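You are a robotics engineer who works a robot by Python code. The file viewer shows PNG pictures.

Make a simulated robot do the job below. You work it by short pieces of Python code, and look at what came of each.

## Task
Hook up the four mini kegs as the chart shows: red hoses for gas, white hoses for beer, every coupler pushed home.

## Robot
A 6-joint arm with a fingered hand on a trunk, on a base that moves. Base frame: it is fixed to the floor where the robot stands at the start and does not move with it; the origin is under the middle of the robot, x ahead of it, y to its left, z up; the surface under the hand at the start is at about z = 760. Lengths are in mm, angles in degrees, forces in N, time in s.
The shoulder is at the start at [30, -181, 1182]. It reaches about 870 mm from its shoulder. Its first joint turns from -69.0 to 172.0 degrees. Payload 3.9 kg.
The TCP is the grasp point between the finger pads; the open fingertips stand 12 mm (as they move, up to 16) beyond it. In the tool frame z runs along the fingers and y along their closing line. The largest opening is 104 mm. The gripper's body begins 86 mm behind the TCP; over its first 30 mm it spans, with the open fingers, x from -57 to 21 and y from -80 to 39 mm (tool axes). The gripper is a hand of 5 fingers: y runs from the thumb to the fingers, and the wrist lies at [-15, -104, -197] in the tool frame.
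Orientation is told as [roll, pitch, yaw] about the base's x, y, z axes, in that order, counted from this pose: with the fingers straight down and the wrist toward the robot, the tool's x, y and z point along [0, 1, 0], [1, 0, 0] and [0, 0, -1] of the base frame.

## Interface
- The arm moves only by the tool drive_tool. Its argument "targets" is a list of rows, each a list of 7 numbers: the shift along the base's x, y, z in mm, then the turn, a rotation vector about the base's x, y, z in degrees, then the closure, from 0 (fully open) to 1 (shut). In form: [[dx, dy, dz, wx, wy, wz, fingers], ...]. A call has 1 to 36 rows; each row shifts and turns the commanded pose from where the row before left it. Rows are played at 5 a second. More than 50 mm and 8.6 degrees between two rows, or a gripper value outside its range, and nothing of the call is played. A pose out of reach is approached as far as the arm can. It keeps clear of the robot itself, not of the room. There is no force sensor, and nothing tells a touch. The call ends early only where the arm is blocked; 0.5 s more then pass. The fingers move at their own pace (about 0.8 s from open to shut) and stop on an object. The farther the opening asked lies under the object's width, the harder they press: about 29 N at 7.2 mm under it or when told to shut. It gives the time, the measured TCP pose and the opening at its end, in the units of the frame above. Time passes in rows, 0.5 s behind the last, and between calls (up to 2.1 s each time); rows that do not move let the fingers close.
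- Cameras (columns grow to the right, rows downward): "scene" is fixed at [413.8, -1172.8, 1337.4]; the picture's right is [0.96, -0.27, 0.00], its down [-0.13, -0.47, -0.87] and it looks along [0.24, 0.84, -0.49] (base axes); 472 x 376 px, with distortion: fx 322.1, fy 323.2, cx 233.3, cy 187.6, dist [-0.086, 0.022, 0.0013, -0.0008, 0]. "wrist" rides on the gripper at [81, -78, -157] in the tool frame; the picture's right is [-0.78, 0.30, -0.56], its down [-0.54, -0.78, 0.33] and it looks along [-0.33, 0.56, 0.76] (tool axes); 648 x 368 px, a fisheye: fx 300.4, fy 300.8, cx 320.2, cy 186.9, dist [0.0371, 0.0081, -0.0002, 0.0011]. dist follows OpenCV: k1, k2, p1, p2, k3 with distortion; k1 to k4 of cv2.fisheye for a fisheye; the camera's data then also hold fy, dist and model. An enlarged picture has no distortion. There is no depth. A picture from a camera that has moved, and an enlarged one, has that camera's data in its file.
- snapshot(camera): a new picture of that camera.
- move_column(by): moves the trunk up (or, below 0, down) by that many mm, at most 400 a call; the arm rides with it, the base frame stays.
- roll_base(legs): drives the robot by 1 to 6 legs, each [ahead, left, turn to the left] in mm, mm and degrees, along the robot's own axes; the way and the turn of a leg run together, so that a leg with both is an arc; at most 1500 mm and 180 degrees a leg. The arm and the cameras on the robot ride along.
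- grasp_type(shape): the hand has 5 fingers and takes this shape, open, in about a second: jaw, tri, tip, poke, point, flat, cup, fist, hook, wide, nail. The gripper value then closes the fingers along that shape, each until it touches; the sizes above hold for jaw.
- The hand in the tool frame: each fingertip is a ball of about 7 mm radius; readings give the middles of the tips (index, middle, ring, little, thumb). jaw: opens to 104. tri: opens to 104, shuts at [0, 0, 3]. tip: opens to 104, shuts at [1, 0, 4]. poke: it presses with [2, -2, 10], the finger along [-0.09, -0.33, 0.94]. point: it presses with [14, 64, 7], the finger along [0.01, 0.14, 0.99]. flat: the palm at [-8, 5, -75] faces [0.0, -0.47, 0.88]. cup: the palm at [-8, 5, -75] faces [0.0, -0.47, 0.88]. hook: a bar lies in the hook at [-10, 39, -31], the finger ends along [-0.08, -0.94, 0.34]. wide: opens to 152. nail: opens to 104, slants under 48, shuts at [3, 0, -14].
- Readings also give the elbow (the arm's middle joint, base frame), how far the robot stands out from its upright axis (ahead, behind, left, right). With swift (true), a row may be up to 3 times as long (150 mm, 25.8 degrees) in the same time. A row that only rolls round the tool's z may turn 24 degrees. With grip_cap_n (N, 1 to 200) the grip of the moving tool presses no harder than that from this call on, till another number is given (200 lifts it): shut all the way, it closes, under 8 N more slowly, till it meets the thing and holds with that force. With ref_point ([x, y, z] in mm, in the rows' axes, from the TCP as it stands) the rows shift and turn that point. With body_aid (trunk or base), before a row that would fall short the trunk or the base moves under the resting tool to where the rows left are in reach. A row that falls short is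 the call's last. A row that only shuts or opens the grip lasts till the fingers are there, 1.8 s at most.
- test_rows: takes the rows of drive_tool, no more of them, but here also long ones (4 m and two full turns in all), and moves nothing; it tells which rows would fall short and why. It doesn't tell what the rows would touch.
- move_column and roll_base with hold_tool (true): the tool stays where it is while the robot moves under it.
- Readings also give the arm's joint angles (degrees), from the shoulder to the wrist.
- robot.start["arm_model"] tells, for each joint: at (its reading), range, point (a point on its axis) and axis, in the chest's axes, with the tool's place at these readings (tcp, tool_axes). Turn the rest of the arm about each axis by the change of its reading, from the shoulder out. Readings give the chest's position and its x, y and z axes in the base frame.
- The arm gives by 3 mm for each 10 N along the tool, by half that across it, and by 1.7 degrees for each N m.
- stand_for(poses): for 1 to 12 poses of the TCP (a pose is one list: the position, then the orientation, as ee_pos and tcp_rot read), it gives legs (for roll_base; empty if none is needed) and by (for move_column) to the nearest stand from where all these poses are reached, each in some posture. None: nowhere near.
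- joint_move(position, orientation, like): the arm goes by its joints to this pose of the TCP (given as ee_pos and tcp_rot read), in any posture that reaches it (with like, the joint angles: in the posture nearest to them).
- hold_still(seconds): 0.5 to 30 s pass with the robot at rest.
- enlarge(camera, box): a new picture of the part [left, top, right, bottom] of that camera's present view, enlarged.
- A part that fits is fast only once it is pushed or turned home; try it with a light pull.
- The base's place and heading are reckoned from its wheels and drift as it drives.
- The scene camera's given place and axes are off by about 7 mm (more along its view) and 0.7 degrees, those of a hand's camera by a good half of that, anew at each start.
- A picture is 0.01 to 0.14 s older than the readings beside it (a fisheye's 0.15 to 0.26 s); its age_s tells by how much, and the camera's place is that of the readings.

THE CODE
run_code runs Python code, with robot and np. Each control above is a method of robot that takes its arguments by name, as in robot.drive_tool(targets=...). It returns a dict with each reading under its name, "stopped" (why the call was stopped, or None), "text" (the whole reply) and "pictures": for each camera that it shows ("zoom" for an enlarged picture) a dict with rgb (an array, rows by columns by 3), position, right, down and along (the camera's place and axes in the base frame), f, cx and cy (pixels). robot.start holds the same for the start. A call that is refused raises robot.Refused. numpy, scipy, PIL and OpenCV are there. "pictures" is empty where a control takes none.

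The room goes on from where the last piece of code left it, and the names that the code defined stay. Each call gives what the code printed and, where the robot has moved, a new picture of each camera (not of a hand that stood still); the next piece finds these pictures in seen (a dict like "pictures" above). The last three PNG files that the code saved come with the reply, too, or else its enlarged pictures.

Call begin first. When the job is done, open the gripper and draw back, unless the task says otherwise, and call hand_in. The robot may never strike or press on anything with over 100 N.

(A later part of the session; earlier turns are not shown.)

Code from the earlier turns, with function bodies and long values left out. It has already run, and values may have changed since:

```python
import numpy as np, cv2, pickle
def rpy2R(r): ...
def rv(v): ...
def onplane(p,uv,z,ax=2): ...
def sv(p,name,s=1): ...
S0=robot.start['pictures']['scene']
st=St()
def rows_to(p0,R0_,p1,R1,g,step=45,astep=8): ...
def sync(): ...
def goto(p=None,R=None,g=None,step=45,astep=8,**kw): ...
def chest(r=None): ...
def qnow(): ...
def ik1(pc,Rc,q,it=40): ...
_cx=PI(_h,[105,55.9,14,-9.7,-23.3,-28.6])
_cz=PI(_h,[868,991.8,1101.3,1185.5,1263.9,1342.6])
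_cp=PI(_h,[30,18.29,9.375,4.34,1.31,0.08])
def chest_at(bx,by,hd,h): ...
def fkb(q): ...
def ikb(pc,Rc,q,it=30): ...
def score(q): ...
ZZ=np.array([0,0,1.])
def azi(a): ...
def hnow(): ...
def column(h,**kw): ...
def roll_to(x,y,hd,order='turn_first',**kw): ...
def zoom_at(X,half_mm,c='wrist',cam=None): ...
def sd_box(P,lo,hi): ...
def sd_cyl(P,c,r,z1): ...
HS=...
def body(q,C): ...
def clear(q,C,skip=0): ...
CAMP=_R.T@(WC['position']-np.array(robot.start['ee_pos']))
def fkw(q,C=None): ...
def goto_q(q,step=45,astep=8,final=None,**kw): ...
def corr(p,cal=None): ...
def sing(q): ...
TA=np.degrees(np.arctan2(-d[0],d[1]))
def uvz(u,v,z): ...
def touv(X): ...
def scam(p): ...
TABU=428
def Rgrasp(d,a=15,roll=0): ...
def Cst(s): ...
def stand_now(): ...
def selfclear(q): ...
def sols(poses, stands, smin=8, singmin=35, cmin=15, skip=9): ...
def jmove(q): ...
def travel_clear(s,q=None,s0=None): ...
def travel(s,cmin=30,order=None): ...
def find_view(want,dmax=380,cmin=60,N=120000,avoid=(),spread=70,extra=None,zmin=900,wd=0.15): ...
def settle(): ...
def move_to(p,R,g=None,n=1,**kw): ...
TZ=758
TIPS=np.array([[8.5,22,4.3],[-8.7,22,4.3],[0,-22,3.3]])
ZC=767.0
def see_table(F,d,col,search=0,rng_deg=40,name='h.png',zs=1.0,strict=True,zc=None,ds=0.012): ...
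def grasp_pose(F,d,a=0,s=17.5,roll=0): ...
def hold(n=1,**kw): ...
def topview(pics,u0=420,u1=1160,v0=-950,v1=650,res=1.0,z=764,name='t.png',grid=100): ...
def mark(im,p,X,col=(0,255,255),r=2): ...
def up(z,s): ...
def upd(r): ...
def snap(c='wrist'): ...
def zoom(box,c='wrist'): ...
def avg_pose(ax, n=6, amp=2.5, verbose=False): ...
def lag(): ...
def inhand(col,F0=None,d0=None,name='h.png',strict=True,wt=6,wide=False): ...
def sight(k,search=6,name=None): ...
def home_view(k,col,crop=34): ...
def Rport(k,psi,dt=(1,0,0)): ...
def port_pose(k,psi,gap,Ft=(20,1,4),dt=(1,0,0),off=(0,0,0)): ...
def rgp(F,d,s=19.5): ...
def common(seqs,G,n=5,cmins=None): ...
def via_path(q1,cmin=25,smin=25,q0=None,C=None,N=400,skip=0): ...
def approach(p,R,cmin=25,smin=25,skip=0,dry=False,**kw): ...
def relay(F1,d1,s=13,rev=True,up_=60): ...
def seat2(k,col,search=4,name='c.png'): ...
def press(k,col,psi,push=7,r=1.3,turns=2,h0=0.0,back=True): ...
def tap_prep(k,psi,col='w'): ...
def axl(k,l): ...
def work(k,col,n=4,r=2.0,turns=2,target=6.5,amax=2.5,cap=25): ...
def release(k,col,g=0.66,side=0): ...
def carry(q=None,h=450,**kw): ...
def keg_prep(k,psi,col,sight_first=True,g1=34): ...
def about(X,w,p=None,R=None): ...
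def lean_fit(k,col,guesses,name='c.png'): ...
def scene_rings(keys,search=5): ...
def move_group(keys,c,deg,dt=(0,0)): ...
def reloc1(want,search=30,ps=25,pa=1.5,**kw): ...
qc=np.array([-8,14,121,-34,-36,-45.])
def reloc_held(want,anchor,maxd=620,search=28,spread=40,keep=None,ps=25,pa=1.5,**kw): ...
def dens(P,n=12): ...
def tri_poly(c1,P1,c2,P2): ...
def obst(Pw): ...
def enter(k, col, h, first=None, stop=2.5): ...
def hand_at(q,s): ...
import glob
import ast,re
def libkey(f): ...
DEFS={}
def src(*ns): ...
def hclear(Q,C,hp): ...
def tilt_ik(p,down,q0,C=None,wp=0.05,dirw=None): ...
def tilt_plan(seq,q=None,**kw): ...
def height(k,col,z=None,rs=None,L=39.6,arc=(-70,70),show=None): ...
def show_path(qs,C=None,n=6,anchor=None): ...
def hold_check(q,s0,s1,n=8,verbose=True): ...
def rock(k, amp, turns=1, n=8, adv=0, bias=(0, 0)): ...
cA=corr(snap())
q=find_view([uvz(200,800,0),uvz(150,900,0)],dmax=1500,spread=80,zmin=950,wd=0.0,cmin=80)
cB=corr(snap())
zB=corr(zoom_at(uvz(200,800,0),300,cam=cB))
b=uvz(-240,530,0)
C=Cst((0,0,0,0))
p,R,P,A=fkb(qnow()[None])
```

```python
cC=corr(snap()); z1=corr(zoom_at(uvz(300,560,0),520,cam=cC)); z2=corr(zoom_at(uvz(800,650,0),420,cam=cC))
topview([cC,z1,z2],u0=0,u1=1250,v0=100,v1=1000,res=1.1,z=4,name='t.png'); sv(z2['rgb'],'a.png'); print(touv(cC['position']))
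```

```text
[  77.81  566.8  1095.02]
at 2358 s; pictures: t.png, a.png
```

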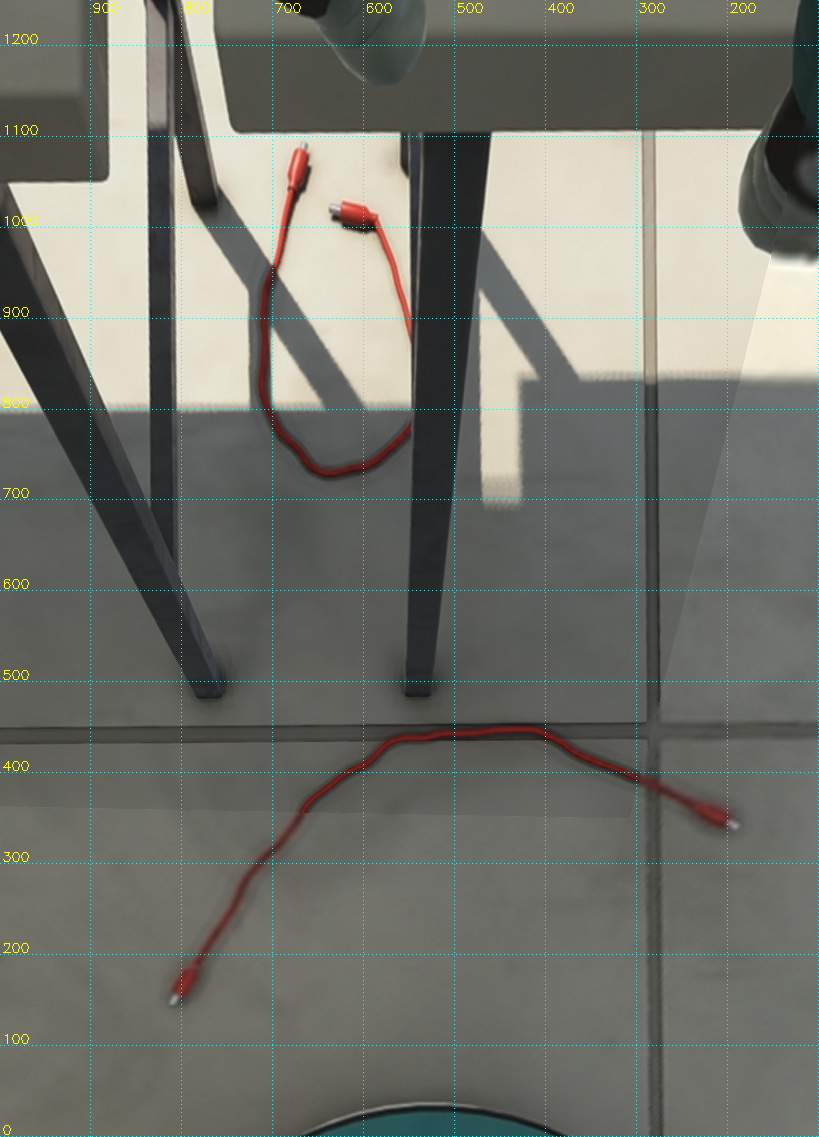

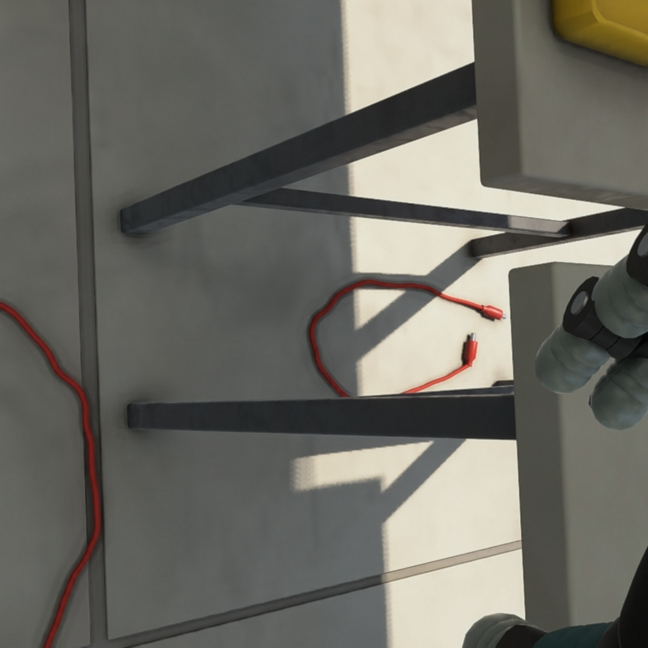

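```python
open('lib45.py','w').write('''
TZ_T=758; ZC_T=767.0
LEGS=[((483,525,0),(513,556,720)),((483,755,0),(513,786,720)),((1055,528,0),(1090,560,720)),((1020,760,0),(1052,790,720)),((483,528,180),(1090,556,250)),((483,755,180),(1052,790,250))]
def obst_floor(Pw):
    o=obst_table(Pw); P=touv(Pw)
    o['floor']=P[...,2]+30.0*(0)
    o['legs']=np.minimum.reduce([sd_box(P,a,b) for a,b in LEGS])
    return o
def base_clear(q,s,skip=0):
    X,r=body(q,Cst(s)); P=touv(X); return (sd_cyl(P,np.array([s[0],s[1],0.]),284,270)-r)[:,skip:].min(1)
def drive(rows,floor=-2.5,**kw):
    # guard: no commanded fingertip may go under the working surface st.gz
    p=st.cp.copy();R=st.cR.copy(); z0=(p+TIPS@R.T)[:,2].min()
    for w in rows:
        assert np.all(np.isfinite(w)),'bad row'
        p=p+np.array(w[:3]);R=rv(w[3:6])@R; z=(p+TIPS@R.T)[:,2].min()
        assert z>=min(st.gz+7.5+floor,z0-1e-6),('guard: fingertip too low',z)
    for i in range(0,len(rows),36):
        ch=rows[i:i+36]
        r=upd(robot.drive_tool(targets=ch,**kw))
        for w in ch:
            st.cp=st.cp+np.array(w[:3]); st.cR=rv(w[3:6])@st.cR
        st.g=ch[-1][6]
        if r.get('stopped') or np.linalg.norm(st.cp-st.p)>15 or 'out of reach' in r['text']:
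            sync(); raise RuntimeError('move fell short: '+r['text'][:700])
    return r
def surface(z):
    global ZC
    st.gz=z; ZC=z+9.0
''')
obst_table=obst; st.gz=758
exec(open('lib45.py').read()); obst=obst_floor
src('sd_cyl','chest_at')
surface(0)
FB=uvz(156,804,9); dB=azi(152); g,Rg=grasp_pose(FB,dB,0,20)
H4=np.array([(156,804),(200,778),(290,725),(360,665),(410,600),(437,565),(445,420),(420,370),(345,200)],float); H4=dens(H4)
G=[(u,v,hd,0) for u in range(-300,130,40) for v in range(350,1300,40) for hd in range(-180,180,15) if 310<np.linalg.norm(H4-[u,v],axis=1).min() and np.hypot(u-170,v-795)<560]
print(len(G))
L=sols([(g+[0,0,80],Rg),(g,Rg)],G,smin=-12,singmin=15,cmin=20); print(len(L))
L=[l for l in L if base_clear(l[2],l[1]).min()>25]
for l in L[:25]: print(round(l[0]),l[1],l[2][0].round(),l[2][1].round(),round(l[3]),round(base_clear(l[2],l[1]).min()),round(sing(l[2][1])[0]))
```

```text
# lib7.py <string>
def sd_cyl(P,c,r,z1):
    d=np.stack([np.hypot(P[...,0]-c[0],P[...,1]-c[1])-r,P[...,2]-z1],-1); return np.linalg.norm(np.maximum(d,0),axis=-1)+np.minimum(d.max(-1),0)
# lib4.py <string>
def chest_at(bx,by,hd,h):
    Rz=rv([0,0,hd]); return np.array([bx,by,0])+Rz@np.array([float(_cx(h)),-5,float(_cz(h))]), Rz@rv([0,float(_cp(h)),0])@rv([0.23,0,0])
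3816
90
at 2358 s; pictures: none, as the robot has not moved
```

```python
print([(h,round(float(_cx(h))),round(float(_cz(h))),round(float(_cp(h)),2)) for h in (0,50,100,200,300,440)])
L=sols([(g+[0,0,80],Rg),(g,Rg)],G,smin=-25,singmin=10,cmin=20); print(len(L))
L.sort(key=lambda l:-base_clear(l[2],l[1]).min())
for l in L[:25]: print(round(l[0]),l[1],l[2][0].round(),l[2][1].round(),round(l[3]),round(base_clear(l[2],l[1]).min()),round(sing(l[2][1])[0]))
```

```text
[(0, 109, 857, 31.06), (50, 83, 922, 24.72), (100, 60, 982, 19.11), (200, 17, 1093, 9.97), (300, -12, 1198, 3.78), (440, -28, 1335, 0.13)]
107
1 (-100, 390, 105, 0) [   8.   22.   71.  157.   26. -105.] [ 29.  13.  31. 102.  13. -59.] 42 27 10
2 (-20, 350, 120, 0) [  6.  22.  72. 154.  35. -90.] [ 27.  14.  32. 116.  20. -59.] 42 23 18
1 (20, 350, 135, 0) [ -1.  24.  73. 154.  39. -73.] [ 22.  16.  31. 121.  23. -48.] 42 12 20
5 (-60, 390, 120, 0) [ -0.  24.  73. 151.  32. -83.] [ 21.  15.  35. 109.  19. -50.] 42 8 19
6 (20, 350, 120, 0) [  8.  18.  74. 151.  38. -91.] [ 27.  11.  36. 120.  24. -65.] 42 8 27
-2 (20, 350, 105, 0) [  16.    9.   72.  148.   35. -109.] [ 37.   3.  28. 105.  22. -68.] 42 6 10
8 (-60, 390, 105, 0) [   8.   18.   74.  153.   29. -106.] [ 27.  10.  38. 112.  17. -71.] 42 5 21
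6 (60, 350, 135, 0) [  2.  21.  75. 153.  43. -76.] [ 22.  14.  36. 127.  27. -56.] 42 1 32
8 (-100, 430, 105, 0) [  2.  21.  75. 152.  26. -99.] [ 21.  12.  40. 105.  15. -61.] 42 -2 19
3 (-140, 470, 90, 0) [   6.   19.   73.  161.   18. -122.] [ 24.  10.  41.  99.   9. -70.] 42 -3 12
7 (60, 350, 120, 0) [ 10.  14.  75. 148.  41. -93.] [ 28.   8.  37. 120.  27. -67.] 42 -4 30
5 (-100, 430, 90, 0) [  11.   14.   73.  159.   23. -126.] [ 29.   7.  38. 107.  11. -80.] 42 -4 15
2 (-20, 390, 135, 0) [ -6.  24.  73. 148.  36. -65.] [ 17.  15.  32. 111.  23. -37.] 42 -8 17
11 (-20, 390, 120, 0) [  1.  20.  76. 149.  35. -86.] [ 20.  13.  41. 118.  22. -60.] 42 -11 31
-2 (-60, 1030, 0, 0) [   3.   16.   78.   69.  -46. -101.] [  28.   14.   28.   90.  -45. -138.] 42 -13 12
10 (-20, 390, 105, 0) [   9.   13.   76.  149.   32. -106.] [ 26.   7.  40. 114.  20. -74.] 42 -15 27
10 (-60, 430, 120, 0) [ -5.  21.  77. 145.  32. -78.] [ 15.  13.  41. 108.  21. -48.] 42 -22 26
9 (20, 390, 135, 0) [ -5.  21.  76. 148.  40. -69.] [ 15.  14.  39. 122.  27. -48.] 42 -22 34
4 (-220, 830, 30, 0) [  8.  10.  77.  55. -30. -69.] [  29.   11.   34.   97.  -28. -117.] 42 -24 17
11 (-60, 430, 105, 0) [   3.   16.   77.  149.   29. -101.] [ 20.  10.  44. 111.  18. -69.] 42 -25 28
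5 (-140, 510, 90, 0) [   1.   19.   76.  155.   17. -115.] [ 18.   9.  45.  90.  10. -60.] 42 -26 13
4 (-140, 510, 105, 0) [ -7.  22.  76. 138.  22. -83.] [ 15.  11.  36.  71.  17. -26.] 42 -26 11
13 (20, 390, 120, 0) [  3.  16.  78. 147.  38. -88.] [ 20.  10.  43. 120.  26. -65.] 42 -27 38
9 (-100, 470, 105, 0) [ -2.  20.  78. 145.  25. -93.] [ 16.  11.  44. 100.  16. -56.] 42 -28 22
3 (-100, 470, 120, 0) [-10.  22.  75. 137.  28. -68.] [ 14.  12.  33.  85.  21. -24.] 42 -28 12
at 2358 s; pictures: none, as the robot has not moved
```

```python
import time
def floor_map(roll=0,a=0,h=0,z=13.5):
    C=chest_at(0,0,0,h); out=[]
    XY=np.array([(x,y) for x in range(-100,640,30) for y in range(-640,400,30) if 330<np.hypot(x,y) and np.hypot(x-144,y+181)<450],float)
    for yaw in range(-180,180,20):
        R=Rgrasp([np.cos(np.radians(yaw)),np.sin(np.radians(yaw)),0],a,roll); W=np.c_[XY,np.full(len(XY),z)]+R@[-15,-104,-197]
        m=(np.hypot(W[:,0],W[:,1])>330)&(np.linalg.norm(W-[144,-181,838],axis=1)<740)
        if not m.any(): continue
        Pm=np.c_[XY[m],np.full(m.sum(),z)]; sd=np.array([[25,12,40,q4,q5,q6] for q4,q5 in ((-110,-30),(-30,-30),(40,-30),(110,-30),(110,30),(30,30),(-40,30),(-110,30)) for q6 in (-110,0,110)],float)
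        idx=np.repeat(np.arange(len(Pm)),len(sd)); q0=np.tile(sd,(len(Pm),1))
        q,e=ikb((Pm[idx]-C[0])@C[1],np.broadcast_to(C[1].T@R,(len(idx),3,3)),q0,25)
        ok=(e<1)&(score(q)>-8); q=q[ok]; idx=idx[ok]
        if not len(q): continue
        _,u=np.unique(np.c_[idx,(q/5).round()],axis=0,return_index=True); q=q[u]; idx=idx[u]
        X,r=body(q,C); bc=(sd_cyl(X,np.zeros(3),284,270)-r).min(1); sg=sing(q); sc=score(q); sf=selfclear(q)
        for i in range(len(q)): out.append((*Pm[idx[i],:2],yaw,roll,a,bc[i],sg[i],sc[i],sf[i],*q[i]))
    return np.array(out)
t=time.time(); FM=np.vstack([m for m in [floor_map(r) for r in (-20,-10,0,10,20)] if len(m)]); print(len(FM),time.time()-t)
merit=np.minimum.reduce([FM[:,5]-10,FM[:,6]*1.0,(FM[:,7]+6)*2.5,FM[:,8]])
np.set_printoptions(linewidth=200)
for r in (-20,-10,0,10,20):
    m=np.where(FM[:,3]==r)[0]; m=m[np.argsort(-merit[m])][:8]; print(np.c_[merit[m],FM[m]].round().astype(int))
```

```text
1590 117.99179005622864
[]
[]
[[  13  320 -370   40    0    0   26   13    1  134   30   13   31  110   17  -61]
 [  13  350 -340   40    0    0   24   13   -1  135   33   10   29  111   20  -65]
 [   7  260 -400   40    0    0   17   11    2  123   24   14   32   99   15  -47]
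 [   7  260 -400   20    0    0   17   23    2  131   26   15   32  124   25  -56]
 [   5  200 -430   20    0    0   15   13   -2  129   23   16   28  113   21  -42]
 [   4  290 -400   40    0    0   32    4   -4  136   30   14   26   95   15  -45]
 [   3  230 -370  -20    0    0   14   20   -5  135   32   12   25  147   44  -43]
 [   3  230 -400    0    0    0   13   28    0  131   26   15   30  137   34  -51]]
[[  24  260 -280  160   10    0   34   27    3  137   29   13   33   66  -42 -124]
 [  23  260 -370    0   10    0   33   48    4  143   25   17   35  160   31  -71]
 [  23  260 -370   40   10    0   34   32    3  148   22   19   35  161    9 -105]
 [  23  320 -340   20   10    0   40   40    3  145   30   14   33  154   26  -86]
 [  22  230 -400   20   10    0   40   38    3  153   21   20   33  158   16  -85]
 [  22  350 -280  100   10    0   37   22    6  124   31    8   36   55  -15  -60]
 [  22  320 -340   40   10    0   41   36    3  148   28   16   33  158   14 -107]
 [  22  200 -310  160   10    0   37   23    3  139   24   17   33   76  -43 -133]]
[[  32  200 -340  160   20    0   42   42   11  123   21   15   41   57  -37 -115]
 [  31  230 -340  160   20    0   52   35    7  134   26   15   37   55  -38 -115]
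 [  30  260 -340   80   20    0   40   35    8  103   23   11   38   29  -15  -14]
 [  29  260 -310 -180   20    0   55   39    6  127   29   11   36   43  -43 -124]
 [  28  260 -310  160   20    0   38   42    9  123   27   11   39   48  -38 -108]
 [  27  200 -340 -180   20    0   37   43    9  122   22   14   39   51  -42 -130]
 [  27  140 -370  160   20    0   46   27    5  139   18   19   35   71  -36 -129]
 [  26  230 -370   80   20    0   48   26    7  120   22   15   37   46  -14  -29]]
at 2358 s; pictures: none, as the robot has not moved
```

```python
z=scam(zoom([0,170,140,295],'scene')); zz=up(z,2); im=zz['rgb']; s=stand_now(); t=np.radians(np.arange(0,360,4.))
for r,h,c in [(284,30,(255,0,0)),(284,150,(255,255,0)),(250,220,(0,255,0)),(284,270,(255,0,255))]:
    mark(im,zz,np.array([uvz(s[0]+r*np.cos(a),s[1]+r*np.sin(a),h) for a in t]),c,1.5)
sv(im,'a.png')
```

```text
at 2358 s; pictures: a.png
```

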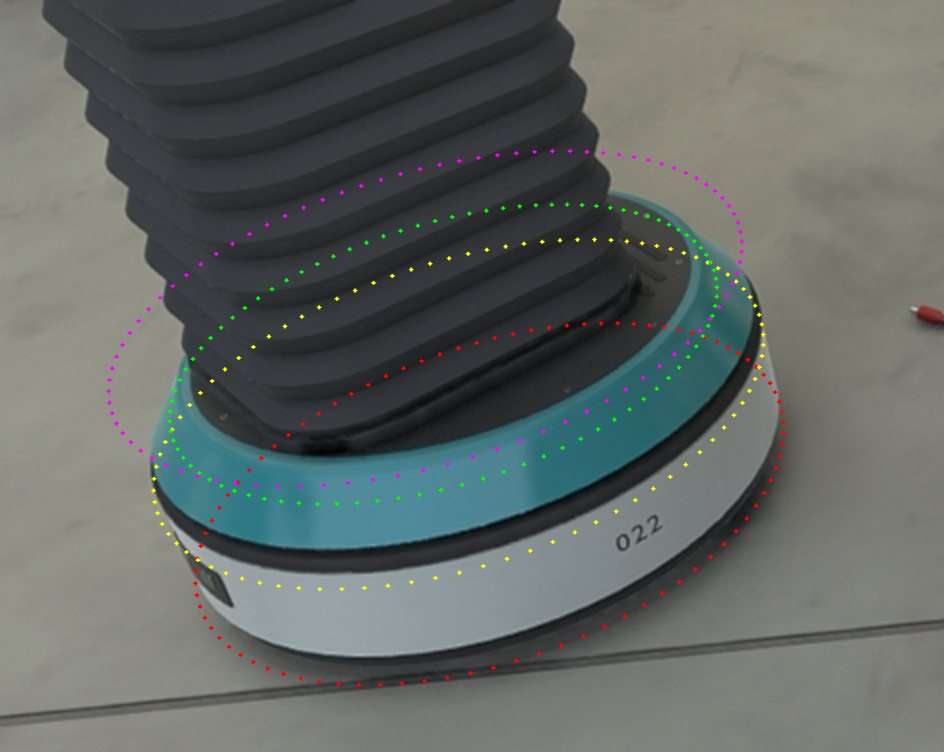

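```python
def base_sd(P):
    r=np.hypot(P[...,0],P[...,1]); z=P[...,2]
    return np.maximum.reduce([r-283,((r-283)*80+(z-190)*38)/np.hypot(80,38),z-272])
def floor_map2(roll=0,h=0,z=13.5,step=15):
    C=chest_at(0,0,0,h); out=[]
    XY=np.array([(x,y) for x in range(50,520,step) for y in range(-560,-50,step) if 335<np.hypot(x,y)],float)
    for yaw in range(-180,180,10):
        R=Rgrasp([np.cos(np.radians(yaw)),np.sin(np.radians(yaw)),0],0,roll); Pm=np.c_[XY,np.full(len(XY),z)]; W=Pm+R@[-15,-104,-197]
        hs=(base_sd(Pm[:,None]+HS[:,:3]@R.T)-HS[:,3]).min(1)
        m=(hs>8)&(hs<45)&(np.linalg.norm(W-[144,-181,838],axis=1)<690)
        if not m.any(): continue
        Pm=Pm[m]; sd=np.array([[25,12,35,q4,q5,q6] for q4,q5 in ((-90,-30),(60,-35),(130,30),(-100,30)) for q6 in (-90,90)],float)
        idx=np.repeat(np.arange(len(Pm)),len(sd)); q0=np.tile(sd,(len(Pm),1))
        q,e=ikb((Pm[idx]-C[0])@C[1],np.broadcast_to(C[1].T@R,(len(idx),3,3)),q0,22)
        ok=(e<1)&(score(q)>-14); q=q[ok]; idx=idx[ok]
        if not len(q): continue
        _,u=np.unique(np.c_[idx,(q/5).round()],axis=0,return_index=True); q=q[u]; idx=idx[u]
        X,r=body(q,C); bc=(base_sd(X)-r).min(1); sg=sing(q); sc=score(q); sf=selfclear(q)
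        for i in range(len(q)): out.append((*Pm[idx[i],:2],yaw,roll,0,bc[i],sg[i],sc[i],sf[i],*q[i]))
    return np.array(out)
t=time.time(); FM=floor_map2(0); print(len(FM),time.time()-t)
merit=np.minimum.reduce([FM[:,5]*1.0,FM[:,6]*1.0,(FM[:,7]+12)*2,FM[:,8]])
for sgn in (-1,1):
  for yaw in range(-180,180,10):
    m=np.where((FM[:,2]==yaw)&(FM[:,13]*sgn>0))[0]
    if len(m): m=m[np.argmax(merit[m])]; print(np.r_[merit[m],FM[m]].round().astype(int))
```

```text
556 6.213507890701294
[  -1  320 -290   70    0    0    7   20  -13  123   28   14   19 -177  -18 -159]
[   8  350 -260   80    0    0   13   13   -8  129   31   12   22  165  -15 -150]
[   3  365 -245   90    0    0   11    3    0  130   31   11   30  131  -11 -125]
[   3  380 -230  100    0    0   13    3   -3  138   35   10   27  114  -15 -117]
[   7  155 -320  -60    0    0   10   21   -8  125   30   12   22  171   53  -26]
[  11  170 -335  -50    0    0   13   23   -7  126   30   12   23  165   52  -30]
[  14  185 -350  -40    0    0   15   25   -5  128   30   12   25  159   50  -35]
[  17  200 -365  -30    0    0   19   25   -4  130   29   13   26  153   47  -39]
[  18  185 -395  -20    0    0   18   29   -2  130   26   15   28  149   41  -44]
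[  23  215 -395  -10    0    0   23   28   -1  131   27   14   29  143   38  -48]
[  24  215 -410    0    0    0   25   26    0  132   25   15   30  137   33  -50]
[  26  275 -380   10    0    0   29   26    1  131   29   13   31  131   32  -56]
[  26  260 -395   20    0    0   28   26    3  128   25   14   33  125   26  -57]
[  24  320 -350   30    0    0   29   24    4  125   29   11   34  120   25  -65]
[  23  290 -365   40    0    0   23   23    8  116   24   13   38  113   18  -63]
[  20  350 -305   50    0    0   21   20    7  113   29    8   37  111   17  -74]
[  16  350 -290   60    0    0   16   16    9  106   27    8   39  107   12  -77]
[  10  365 -260   70    0    0   15   10    9  104   28    7   39  103    7  -82]
[   9  350 -260   80    0    0   13    9   -6   83   30    2   24   20   14  -11]
[   2  395 -170   90    0    0    7    2    4  101   32   -1   35   76    1  -77]
at 2358 s; pictures: none, as the robot has not moved
```

```python
def base_clear(q,s,skip=0):
    X,r=body(q,Cst(s)); P=touv(X)-[s[0],s[1],0]; return (base_sd(P)-r)[:,skip:].min(1)
def stand_for_floor(T,az,xy,yaw):
    hd=az-yaw; o=rv([0,0,hd])@[xy[0],xy[1],0]; return (T[0]-o[0],T[1]-o[1],hd,0)
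T=touv(g)
for xy,yaw in [((260,-395),20),((305,-365),30),((295,-365),35),((295,-370),40)]:
    s=stand_for_floor(T,152,xy,yaw); C=Cst(s); q,e=ik1(C[1].T@(g-C[0]),C[1].T@Rg,np.array([27,13,34,120,25,-60.]))
    print(np.round(s),q.round(),round(e,2),'hose',round(np.linalg.norm(H4-s[:2],axis=1).min()-283),'base',base_clear(q,s).round(),'sing',sing(q).round(),'room',clear(q,C,skip=9).round())
sF=stand_for_floor(T,152,(298,-366),34)
q=np.array([27,13,34,120,25,-60.])
for h,dz in [(0,0),(0,40),(0,80),(0,130),(50,195),(100,255),(200,366),(300,470),(440,608)]:
    C=Cst((*sF[:3],h)); q,e=ik1(C[1].T@(g+dz*ZZ-C[0]),C[1].T@Rg,q); print(h,dz,q.round(),round(e,2),sing(q).round(),base_clear(q,(*sF[:3],h)).round(),selfclear(q[None]).round(),clear(q,C,skip=9).round())
```

```text
[ 54. 337. 132.   0.] [ 25.  14.  34. 125.  26. -58.] 0.04 hose 39 base [28.] sing [27.] room [42.]
[ 26. 343. 122.   0.] [ 28.  12.  34. 121.  24. -64.] 0.01 hose 67 base [30.] sing [25.] room [42.]
[-18. 366. 117.   0.] [ 25.  12.  37. 118.  21. -64.] 0.03 hose 116 base [24.] sing [26.] room [42.]
[-59. 382. 112.   0.] [ 25.  13.  36. 113.  18. -63.] 0.05 hose 160 base [29.] sing [21.] room [42.]
0 0 [ 26.  12.  36. 118.  21. -64.] 0.01 [25.] [27.] [121.] [42.]
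0 40 [ 14.  16.  59. 143.  29. -85.] 0.01 [75.] [44.] [117.] [82.]
0 80 [  6.  20.  74. 152.  36. -92.] 0.0 [108.] [61.] [124.] [122.]
0 130 [ -1.  24.  89. 159.  44. -95.] 0.0 [136.] [82.] [140.] [147.]
50 195 [ -3.  23.  86. 160.  44. -97.] 0.03 [137.] [110.] [138.] [116.]
100 255 [ -5.  23.  83. 161.  44. -99.] 0.02 [136.] [136.] [135.] [102.]
200 366 [  -7.   21.   77.  161.   44. -103.] 0.0 [132.] [207.] [130.] [106.]
300 470 [  -8.   20.   72.  161.   43. -104.] 0.05 [124.] [268.] [126.] [139.]
440 608 [  -9.   20.   70.  161.   43. -105.] 0.01 [119.] [339.] [123.] [192.]
at 2358 s; pictures: none, as the robot has not moved
```

```python
q0=np.array([4,18,85,138,32,-80.]); C0=Cst(sF); P0,R0=fkw(q0,C0); print(touv(P0).round(),'rel g',(touv(P0)-touv(g)).round(),(R0.T@-ZZ).round(2),base_clear(q0,sF).round(),clear(q0,C0,skip=9).round())
q=q0
for h in (50,100,200,300,439):
    C=Cst((*sF[:3],h)); dz=float(_cz(h)-_cz(0)); q,e=ik1(C[1].T@(P0+dz*ZZ-C[0]),C[1].T@R0,q); print(h,q.round(),round(e,2),sing(q).round(),base_clear(q,(*sF[:3],h)).round(),selfclear(q[None]).round(),clear(q,C).round())
q_hi=q; print(travel_clear((*sF[:3],439)), np.round(sF))
src('rpy2R','R2rpy'); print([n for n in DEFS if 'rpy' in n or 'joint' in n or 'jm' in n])
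```

```text
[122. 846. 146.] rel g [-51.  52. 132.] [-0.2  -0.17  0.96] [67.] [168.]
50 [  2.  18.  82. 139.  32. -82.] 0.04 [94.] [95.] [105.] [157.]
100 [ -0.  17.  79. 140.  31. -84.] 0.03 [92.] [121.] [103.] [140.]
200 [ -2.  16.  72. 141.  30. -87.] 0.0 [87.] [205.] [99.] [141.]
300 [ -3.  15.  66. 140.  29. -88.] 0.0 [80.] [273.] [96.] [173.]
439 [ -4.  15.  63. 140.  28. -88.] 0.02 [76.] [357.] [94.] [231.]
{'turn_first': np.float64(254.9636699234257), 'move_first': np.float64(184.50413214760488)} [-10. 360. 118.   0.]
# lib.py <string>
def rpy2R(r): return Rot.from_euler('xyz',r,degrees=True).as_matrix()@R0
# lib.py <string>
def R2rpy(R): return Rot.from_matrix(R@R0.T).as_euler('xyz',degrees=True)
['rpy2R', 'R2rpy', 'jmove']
at 2358 s; pictures: none, as the robot has not moved
```

```python
Rpre,Ppre=R0.copy(),P0.copy()
names={}
for f in sorted(glob.glob('lib*.py'),key=libkey):
    s_=open(f).read()
    for nd in ast.parse(s_).body:
        if isinstance(nd,ast.Assign):
            for t_ in nd.targets:
                for n_ in ast.walk(t_):
                    if isinstance(n_,ast.Name) and isinstance(n_.ctx,ast.Store): names[n_.id]=(f,ast.get_source_segment(s_,nd)[:110])
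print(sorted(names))
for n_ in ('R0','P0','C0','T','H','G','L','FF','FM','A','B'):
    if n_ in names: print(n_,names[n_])
src('jmove')
```

```text
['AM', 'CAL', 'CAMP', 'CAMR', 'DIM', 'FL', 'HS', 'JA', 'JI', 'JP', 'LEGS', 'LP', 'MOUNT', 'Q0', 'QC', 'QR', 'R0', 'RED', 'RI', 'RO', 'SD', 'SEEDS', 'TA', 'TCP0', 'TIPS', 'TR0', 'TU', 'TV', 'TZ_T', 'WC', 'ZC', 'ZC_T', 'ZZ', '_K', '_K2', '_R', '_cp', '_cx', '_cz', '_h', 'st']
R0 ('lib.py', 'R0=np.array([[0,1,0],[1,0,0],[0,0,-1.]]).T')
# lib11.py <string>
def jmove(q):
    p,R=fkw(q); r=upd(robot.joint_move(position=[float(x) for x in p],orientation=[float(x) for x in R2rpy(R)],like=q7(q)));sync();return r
at 2358 s; pictures: none, as the robot has not moved
```

```python
R0=np.array([[0,1,0],[1,0,0],[0,0,-1.]]).T
snap(); print(np.linalg.norm(fkw(qnow())[1]-rpy2R(st.r['tcp_rot'])))
travel((*sF[:3],439),order='turn_first'); settle()
cD=corr(snap()); F,d=see_table(FB,dB,'r',search=30,rng_deg=20,zs=0.4,strict=False) if False else (None,None)
show_path([qnow(),q_hi],anchor=FB,n=8)
topview([cD],u0=-300,u1=800,v0=0,v1=1100,res=1.4,z=4,name='t.png')
```

```text
0.005675997904356282
stand [-20. 347. 115. 439.] turn_first 255
   [-11.0, 16.0, 134.0, 1.0, -91.0, -6.0] [126. 783. 962.] [-0.8 -0.5 -0.3] len 959 clr 259 sing 79 self 69
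   [-10.0, 16.0, 124.0, 21.0, -74.0, -18.0] [ 51. 803. 907.] [-0.6 -0.8 -0.1] len 905 clr 260 sing 114 self 73
   [-9.0, 15.0, 114.0, 41.0, -57.0, -29.0] [-12. 814. 873.] [-0.6 -0.8  0. ] len 878 clr 262 sing 137 self 77
   [-8.0, 15.0, 103.0, 61.0, -40.0, -41.0] [-46. 835. 855.] [-0.6 -0.8  0.1] len 866 clr 263 sing 101 self 81
   [-7.0, 15.0, 93.0, 80.0, -23.0, -53.0] [-42. 867. 832.] [-0.7 -0.7  0.3] len 842 clr 265 sing 53 self 85
   [-6.0, 15.0, 83.0, 100.0, -6.0, -64.0] [  2. 894. 785.] [-0.9 -0.4  0.4] len 787 clr 253 sing 8 self 88
   [-5.0, 15.0, 73.0, 120.0, 11.0, -76.0] [ 71. 887. 709.] [-0.9  0.   0.4] len 701 clr 239 sing 35 self 91
   [-4.0, 15.0, 63.0, 140.0, 28.0, -88.0] [141. 825. 625.] [-0.9  0.4  0.2] len 612 clr 215 sing 76 self 94
at 2365 s; pictures: scene, wrist, t.png
```

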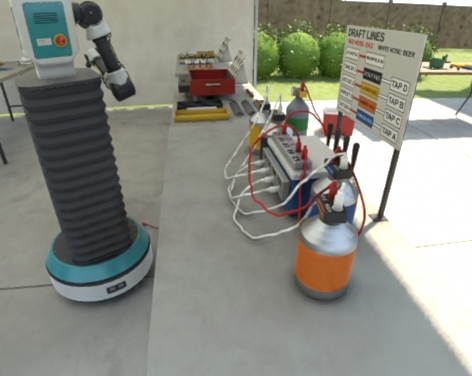

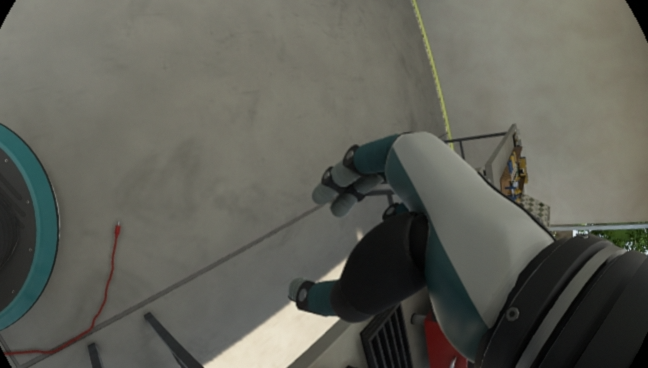

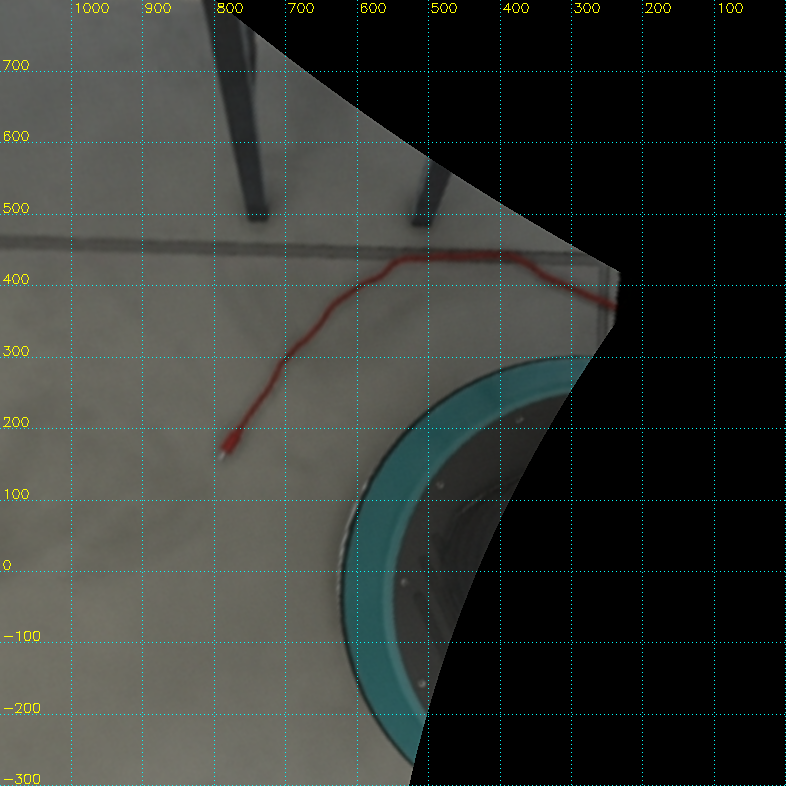

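```python
goto(g=0.72,grip_cap_n=8); r=jmove(q_hi); print(qnow().round(),touv(st.p).round())
column(200); print(qnow().round(),touv(st.p).round()); column(0); print(hnow(),qnow().round(),touv(st.p).round(), np.round(fkw(qnow())[0]-st.p,1)); settle()
print(st.r['text'][-620:])
F,d=see_table(uvz(165,785,9),azi(150),'r',search=30,rng_deg=20,zs=3,strict=False)
```

```text
[ -4.  14.  64. 140.  29. -88.] [141. 826. 625.]
[ -3.  16.  75. 142.  32. -88.] [139. 827. 388.]
-0.0 [ -1.  21.  95. 145.  38. -85.] [139. 824. 188.] [-1.9  1.5  1.7]
clock: 2378.1
ee_pos: [369.5, 801.2, 187.3]
tcp_rot: [11.5, -10.0, 49.6]
finger_gap: 30.2
shape: tri
fingertips: [[9.7, 21.9, 4.5], [-9.6, 20.5, 3.1], [-24.6, -7.8, -55.2], [-36.6, -8.7, -61.9], [0.3, -22.1, 3.3]]
joint angles: [-0.6, 21.1, 0.0, 95.2, 144.9, 37.8, -84.7]
elbow: [402.9, 437.9, 562.6]
trunk travel left (down, up): [0.0, 457.0]
robot x, y, heading: [112.9, 368.4, 102.3]
stands out: [404.0, 296.0, 297.0, 400.0]
chest position: [94.5, 474.7, 862.2]
chest axes: [[-0.1856, 0.8396, -0.5105], [-0.9768, -0.2143, 0.0027], [-0.1071, 0.4992, 0.8599]]
table F [171.39 784.95   5.35] az 146.2 dz 0.03 (108, 89, 0.061) score 0.92
at 2378 s; pictures: scene, wrist, h.png
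```

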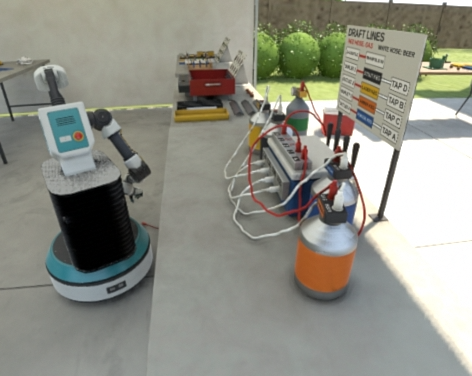

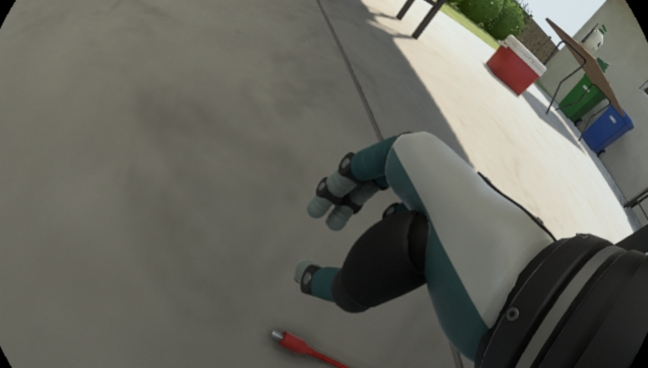

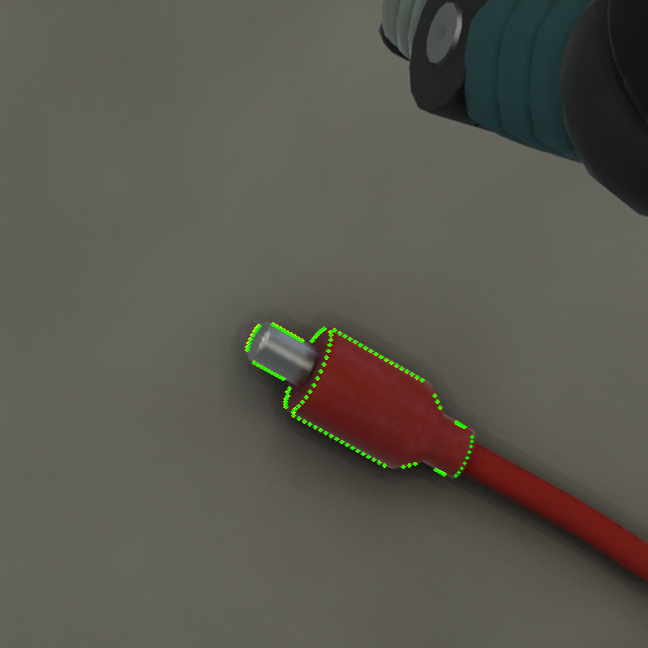

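```python
F,d=see_table(F,d,'r',zs=0.4,strict=False,name=None); FB,dB=F.copy(),d.copy()
def robot_xy(p):
    s=stand_now(); return (rv([0,0,-s[2]])@(touv(p)-[s[0],s[1],0]))[:2]
for roll in (0,-2,-4):
    g,Rg=grasp_pose(F,d,0,20,roll); C=chest(); off=st.p-fkw(qnow())[0]
    q,e=ik1(C[1].T@(g-off-C[0]),C[1].T@Rg,np.array([27,13,34,120,25,-60.])); print(roll,robot_xy(g).round(),round(146-stand_now()[2]),q.round(),round(e,2),sing(q).round(),base_clear(q,stand_now()).round())
g,Rg=grasp_pose(F,d,0,20,0)
C=chest(); q40,e=ik1(C[1].T@(g+40*ZZ-off-C[0]),C[1].T@Rg,np.array([14,16,59,143,29,-85.])); print(q40.round(),e); show_path([qnow(),q40],anchor=FB,n=4)
sync(); rows=rows_to(st.cp,st.cR,g+40*ZZ,Rg,st.g,30,5)+rows_to(g+40*ZZ,Rg,g-2*ZZ,Rg,st.g,7,5); print(robot.test_rows(targets=rows)['text'][:900])
```

```text
table F [169.83 784.72   9.52] az 146.5 dz 0.05 (108, 95, 0.049) score 0.0
0 [ 302. -365.] 31 [ 29.  12.  32. 116.  22. -60.] 0.03 [19.] [25.]
-2 [ 302. -365.] 31 [ 30.  10.  29. 106.  24. -52.] 0.03 [13.] [18.]
-4 [ 302. -365.] 31 [ 33.   8.  22.  93.  26. -39.] 0.79 [0.] [11.]
[ 15.  16.  58. 142.  30. -84.] 0.0015177513924922704
   [-1.0, 21.0, 95.0, 145.0, 38.0, -85.0] [137. 825. 190.] [-0.9  0.4  0.2] len 180 clr 160 sing 116 self 119
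   [5.0, 19.0, 83.0, 144.0, 35.0, -84.0] [159. 816. 139.] [-0.9  0.5  0.1] len 129 clr 126 sing 105 self 116
   [10.0, 17.0, 70.0, 143.0, 33.0, -84.0] [175. 799.  95.] [-0.9  0.5  0.1] len 87 clr 82 sing 92 self 115
   [15.0, 16.0, 58.0, 142.0, 30.0, -84.0] [183. 775.  56.] [-0.8  0.6  0. ] len 60 clr 45 sing 75 self 115
every row is in reach
fingertips at the last pose, as now bent (base frame): [[416.0, 763.0, 7.0], [428.0, 750.0, 7.0], [419.0, 719.0, 66.0], [426.0, 710.0, 73.0], [391.0, 726.0, 8.0]]
at 2378 s; pictures: scene, wrist, 3573_zoom.png
```

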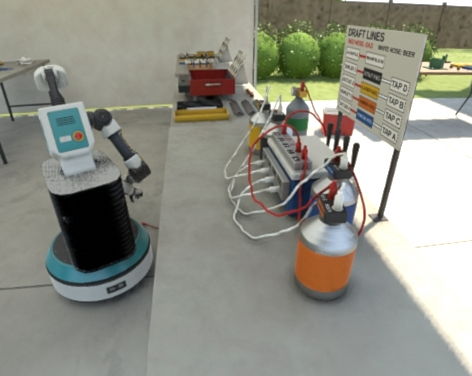

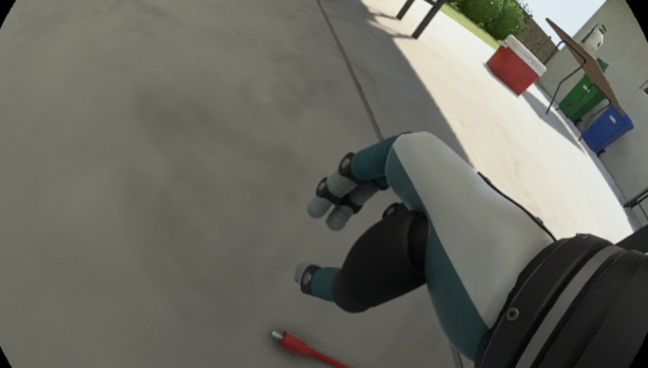

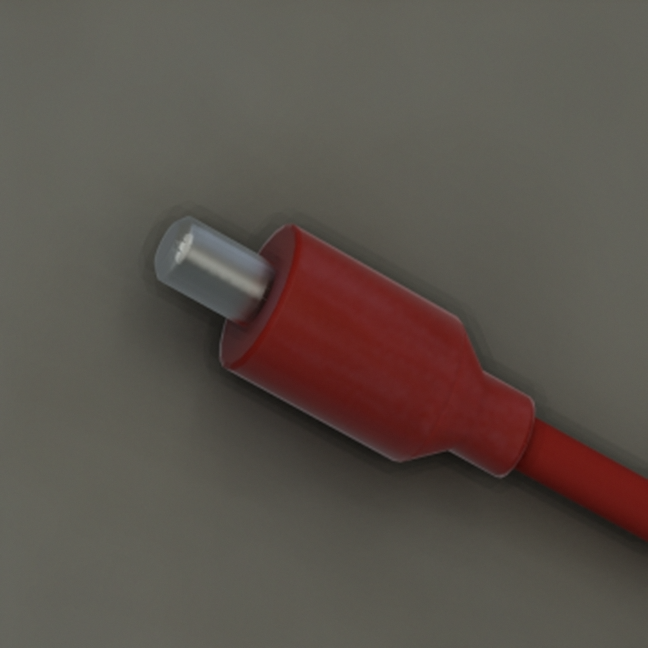

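```python
sync(); goto_q(q40,step=15,astep=3,final=(g+40*ZZ,Rg)); settle()
F,d=see_table(F,d,'r',zs=1.5,strict=False,name=None); g,Rg=grasp_pose(F,d,0,20,0)
move_to(g+14*ZZ,Rg,step=8); avg_pose(ZZ,4,amp=2); settle(); F,d=see_table(F,d,'r',zs=1.5,strict=False,name=None); g,Rg=grasp_pose(F,d,0,20,0)
for dz in (5,2,0,-1.5):
    goto(g+dz*ZZ-st.off,rv(-st.woff)@Rg,step=4,floor=-6); print(dz,lag(),(st.p-g).round(1),qnow().round())
F1,d1=see_table(F,d,'r',zs=3,strict=False); print('in tool',st.R.T@(F1-st.p))
```

```text
table F [170.35 785.74   8.82] az 146.4 dz 0.05 (102, 90, 0.02) score 0.0
table F [170.19 784.9    9.51] az 146.2 dz 0.04 (98, 85, 0.025) score 0.0
5 [0.08 0.87 1.42] [0.3 0.8 6.4] [ 24.  13.  41. 126.  24. -70.]
2 [-0.88  0.64  0.8 ] [-0.7  0.8  2.8] [ 25.  13.  38. 123.  23. -67.]
0 [0.56 0.36 1.  ] [0.6 0.2 1. ] [ 26.  12.  36. 120.  23. -65.]
-1.5 [0.28 1.46 0.69] [ 0.6  1.4 -0.8] [ 27.  12.  34. 119.  23. -63.]
table F [170.1  786.39   7.8 ] az 146.3 dz 0.05 (108, 98, 0.018) score 0.0
in tool [20.32 -0.11  5.21]
at 2390 s; pictures: scene, wrist, h.png
```

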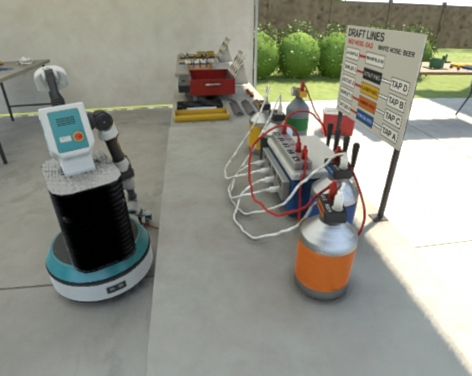

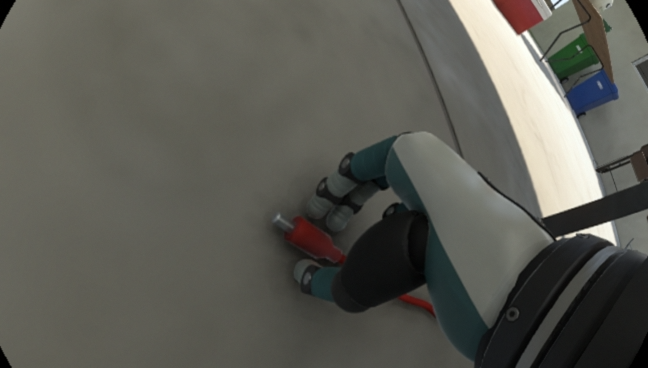

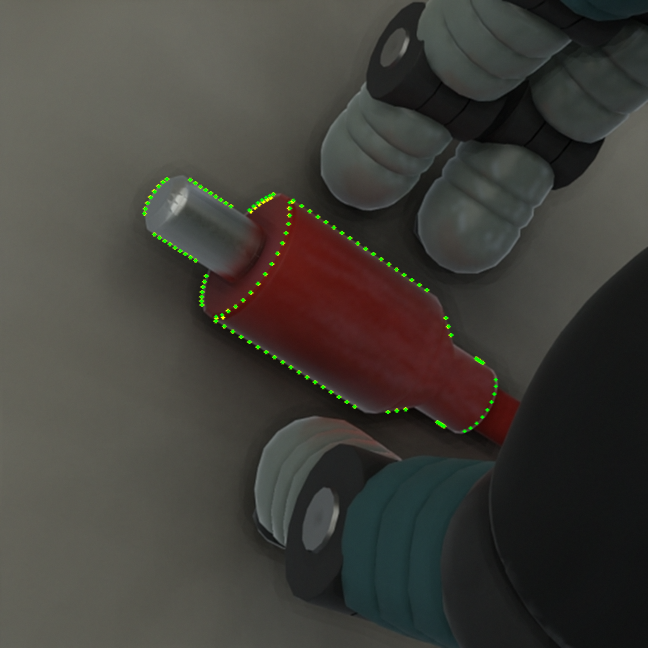

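```python
for i in range(4):
    goto(st.cp-1.3*ZZ,floor=-9); l=lag(); print(l,(st.p-g).round(1),qnow().round())
    if l[2]>2.2: break
st.Ft=st.R.T@(F1-st.p); st.dt=st.R.T@d1; print(st.Ft)
goto(g=0.78,grip_cap_n=8); st.g=1.0; hold(); hold(5); hold(3); print('closed',st.r['finger_gap'],lag())
hold(3,grip_cap_n=14); print(st.r['finger_gap'],st.r['fingertips']); goto(st.cp+20*ZZ,step=7); settle(); inhand('r',strict=False)
```

```text
[1.3  1.38 2.13] [ 1.6  1.1 -0.7] [ 28.  12.  32. 116.  22. -60.]
[0.64 2.63 2.25] [ 1.2  2.4 -1.9] [ 30.  12.  30. 115.  21. -59.]
[19.95 -1.26  4.28]
closed 19.1 [2.27 3.33 2.01]
18.9 [[8.3, 15.2, 4.6], [-9.0, 13.9, 1.9], [-24.6, -4.1, -65.1], [-37.3, -4.9, -69.9], [0.7, -12.4, 0.7]]
inhand F [19.79  3.    3.85] tip [33.24  4.01  3.4 ] tilt -1.9 yaw 4.3 (93, 73, 0.071) gap 17.7
at 2397 s; pictures: scene, wrist, h.png
```

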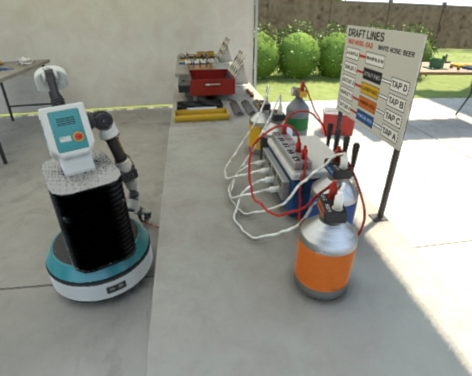

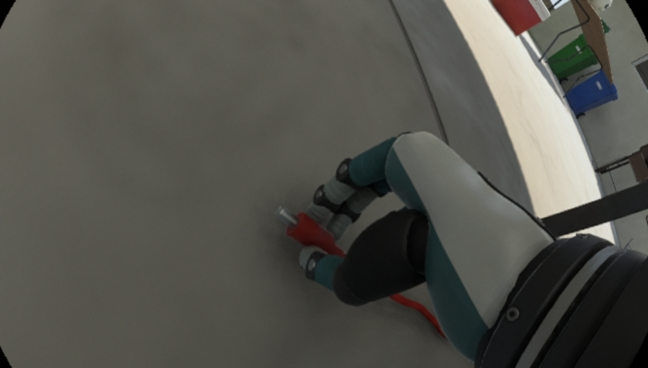

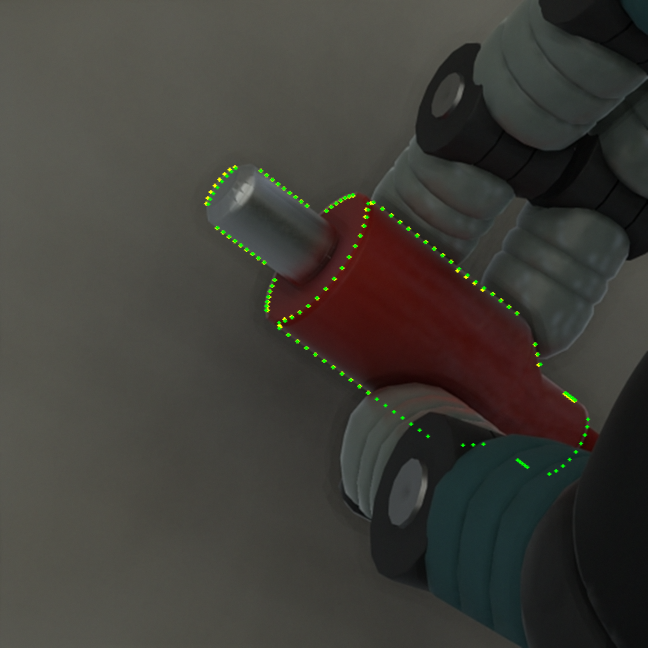

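```python
hold(4,grip_cap_n=14); print(st.r['finger_gap'])
q1=np.array([2,20,85,142,36,-84.]); show_path([qnow(),q1],anchor=FB,n=3)
sync(); goto_q(q1,step=15,astep=3); print(st.r['finger_gap'])
column(220); print(st.r['finger_gap'],touv(st.p).round(),qnow().round()); column(440); settle(); print(st.r['finger_gap'],touv(st.p).round(),qnow().round()); inhand('r',strict=False)
show_path([qnow(),qc],anchor=FB,n=8)
```

```text
17.7
   [20.0, 14.0, 47.0, 133.0, 26.0, -76.0] [184. 775.  33.] [-0.8  0.6  0. ] len 44 clr 22 sing 51 self 118
   [11.0, 17.0, 66.0, 137.0, 31.0, -80.0] [188. 796.  81.] [-0.9  0.5  0. ] len 79 clr 69 sing 81 self 116
   [2.0, 20.0, 85.0, 142.0, 36.0, -84.0] [172. 802. 142.] [-0.9  0.5  0.1] len 132 clr 128 sing 106 self 119
17.7
16.0 [176. 802. 358.] [  1.  15.  60. 135.  29. -84.]
15.9 [175. 801. 578.] [  1.  13.  48. 130.  27. -81.]
inhand F [19.43  3.66  4.46] tip [32.85  4.87  3.72] tilt -3.2 yaw 5.2 (93, 77, 0.067) gap 15.9
   [1.0, 13.0, 48.0, 130.0, 27.0, -81.0] [174. 801. 582.] [-0.9  0.5  0.1] len 571 clr 192 sing 51 self 89
   [-0.0, 13.0, 59.0, 106.0, 18.0, -76.0] [140. 876. 648.] [-1.   0.1  0.1] len 643 clr 223 sing 37 self 87
   [-1.0, 14.0, 69.0, 83.0, 9.0, -71.0] [100. 922. 720.] [-1.  -0.2 -0.1] len 727 clr 229 sing 15 self 84
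   [-3.0, 14.0, 79.0, 60.0, 0.0, -65.0] [ 69. 945. 789.] [-0.8 -0.4 -0.3] len 809 clr 246 sing 11 self 81
   [-4.0, 14.0, 90.0, 36.0, -9.0, -60.0] [ 55. 956. 857.] [-0.6 -0.5 -0.6] len 884 clr 273 sing 41 self 78
   [-5.0, 14.0, 100.0, 13.0, -18.0, -55.0] [ 62. 961. 929.] [-0.4 -0.4 -0.8] len 959 clr 271 sing 72 self 74
   [-7.0, 14.0, 111.0, -11.0, -27.0, -50.0] [  88.  956. 1016.] [-0.2 -0.3 -0.9] len 1043 clr 268 sing 82 self 70
   [-8.0, 14.0, 121.0, -34.0, -36.0, -45.0] [ 126.  930. 1119.] [-0.  -0.1 -1. ] len 1140 clr 266 sing 70 self 66
at 2407 s; pictures: scene, wrist, h.png
```

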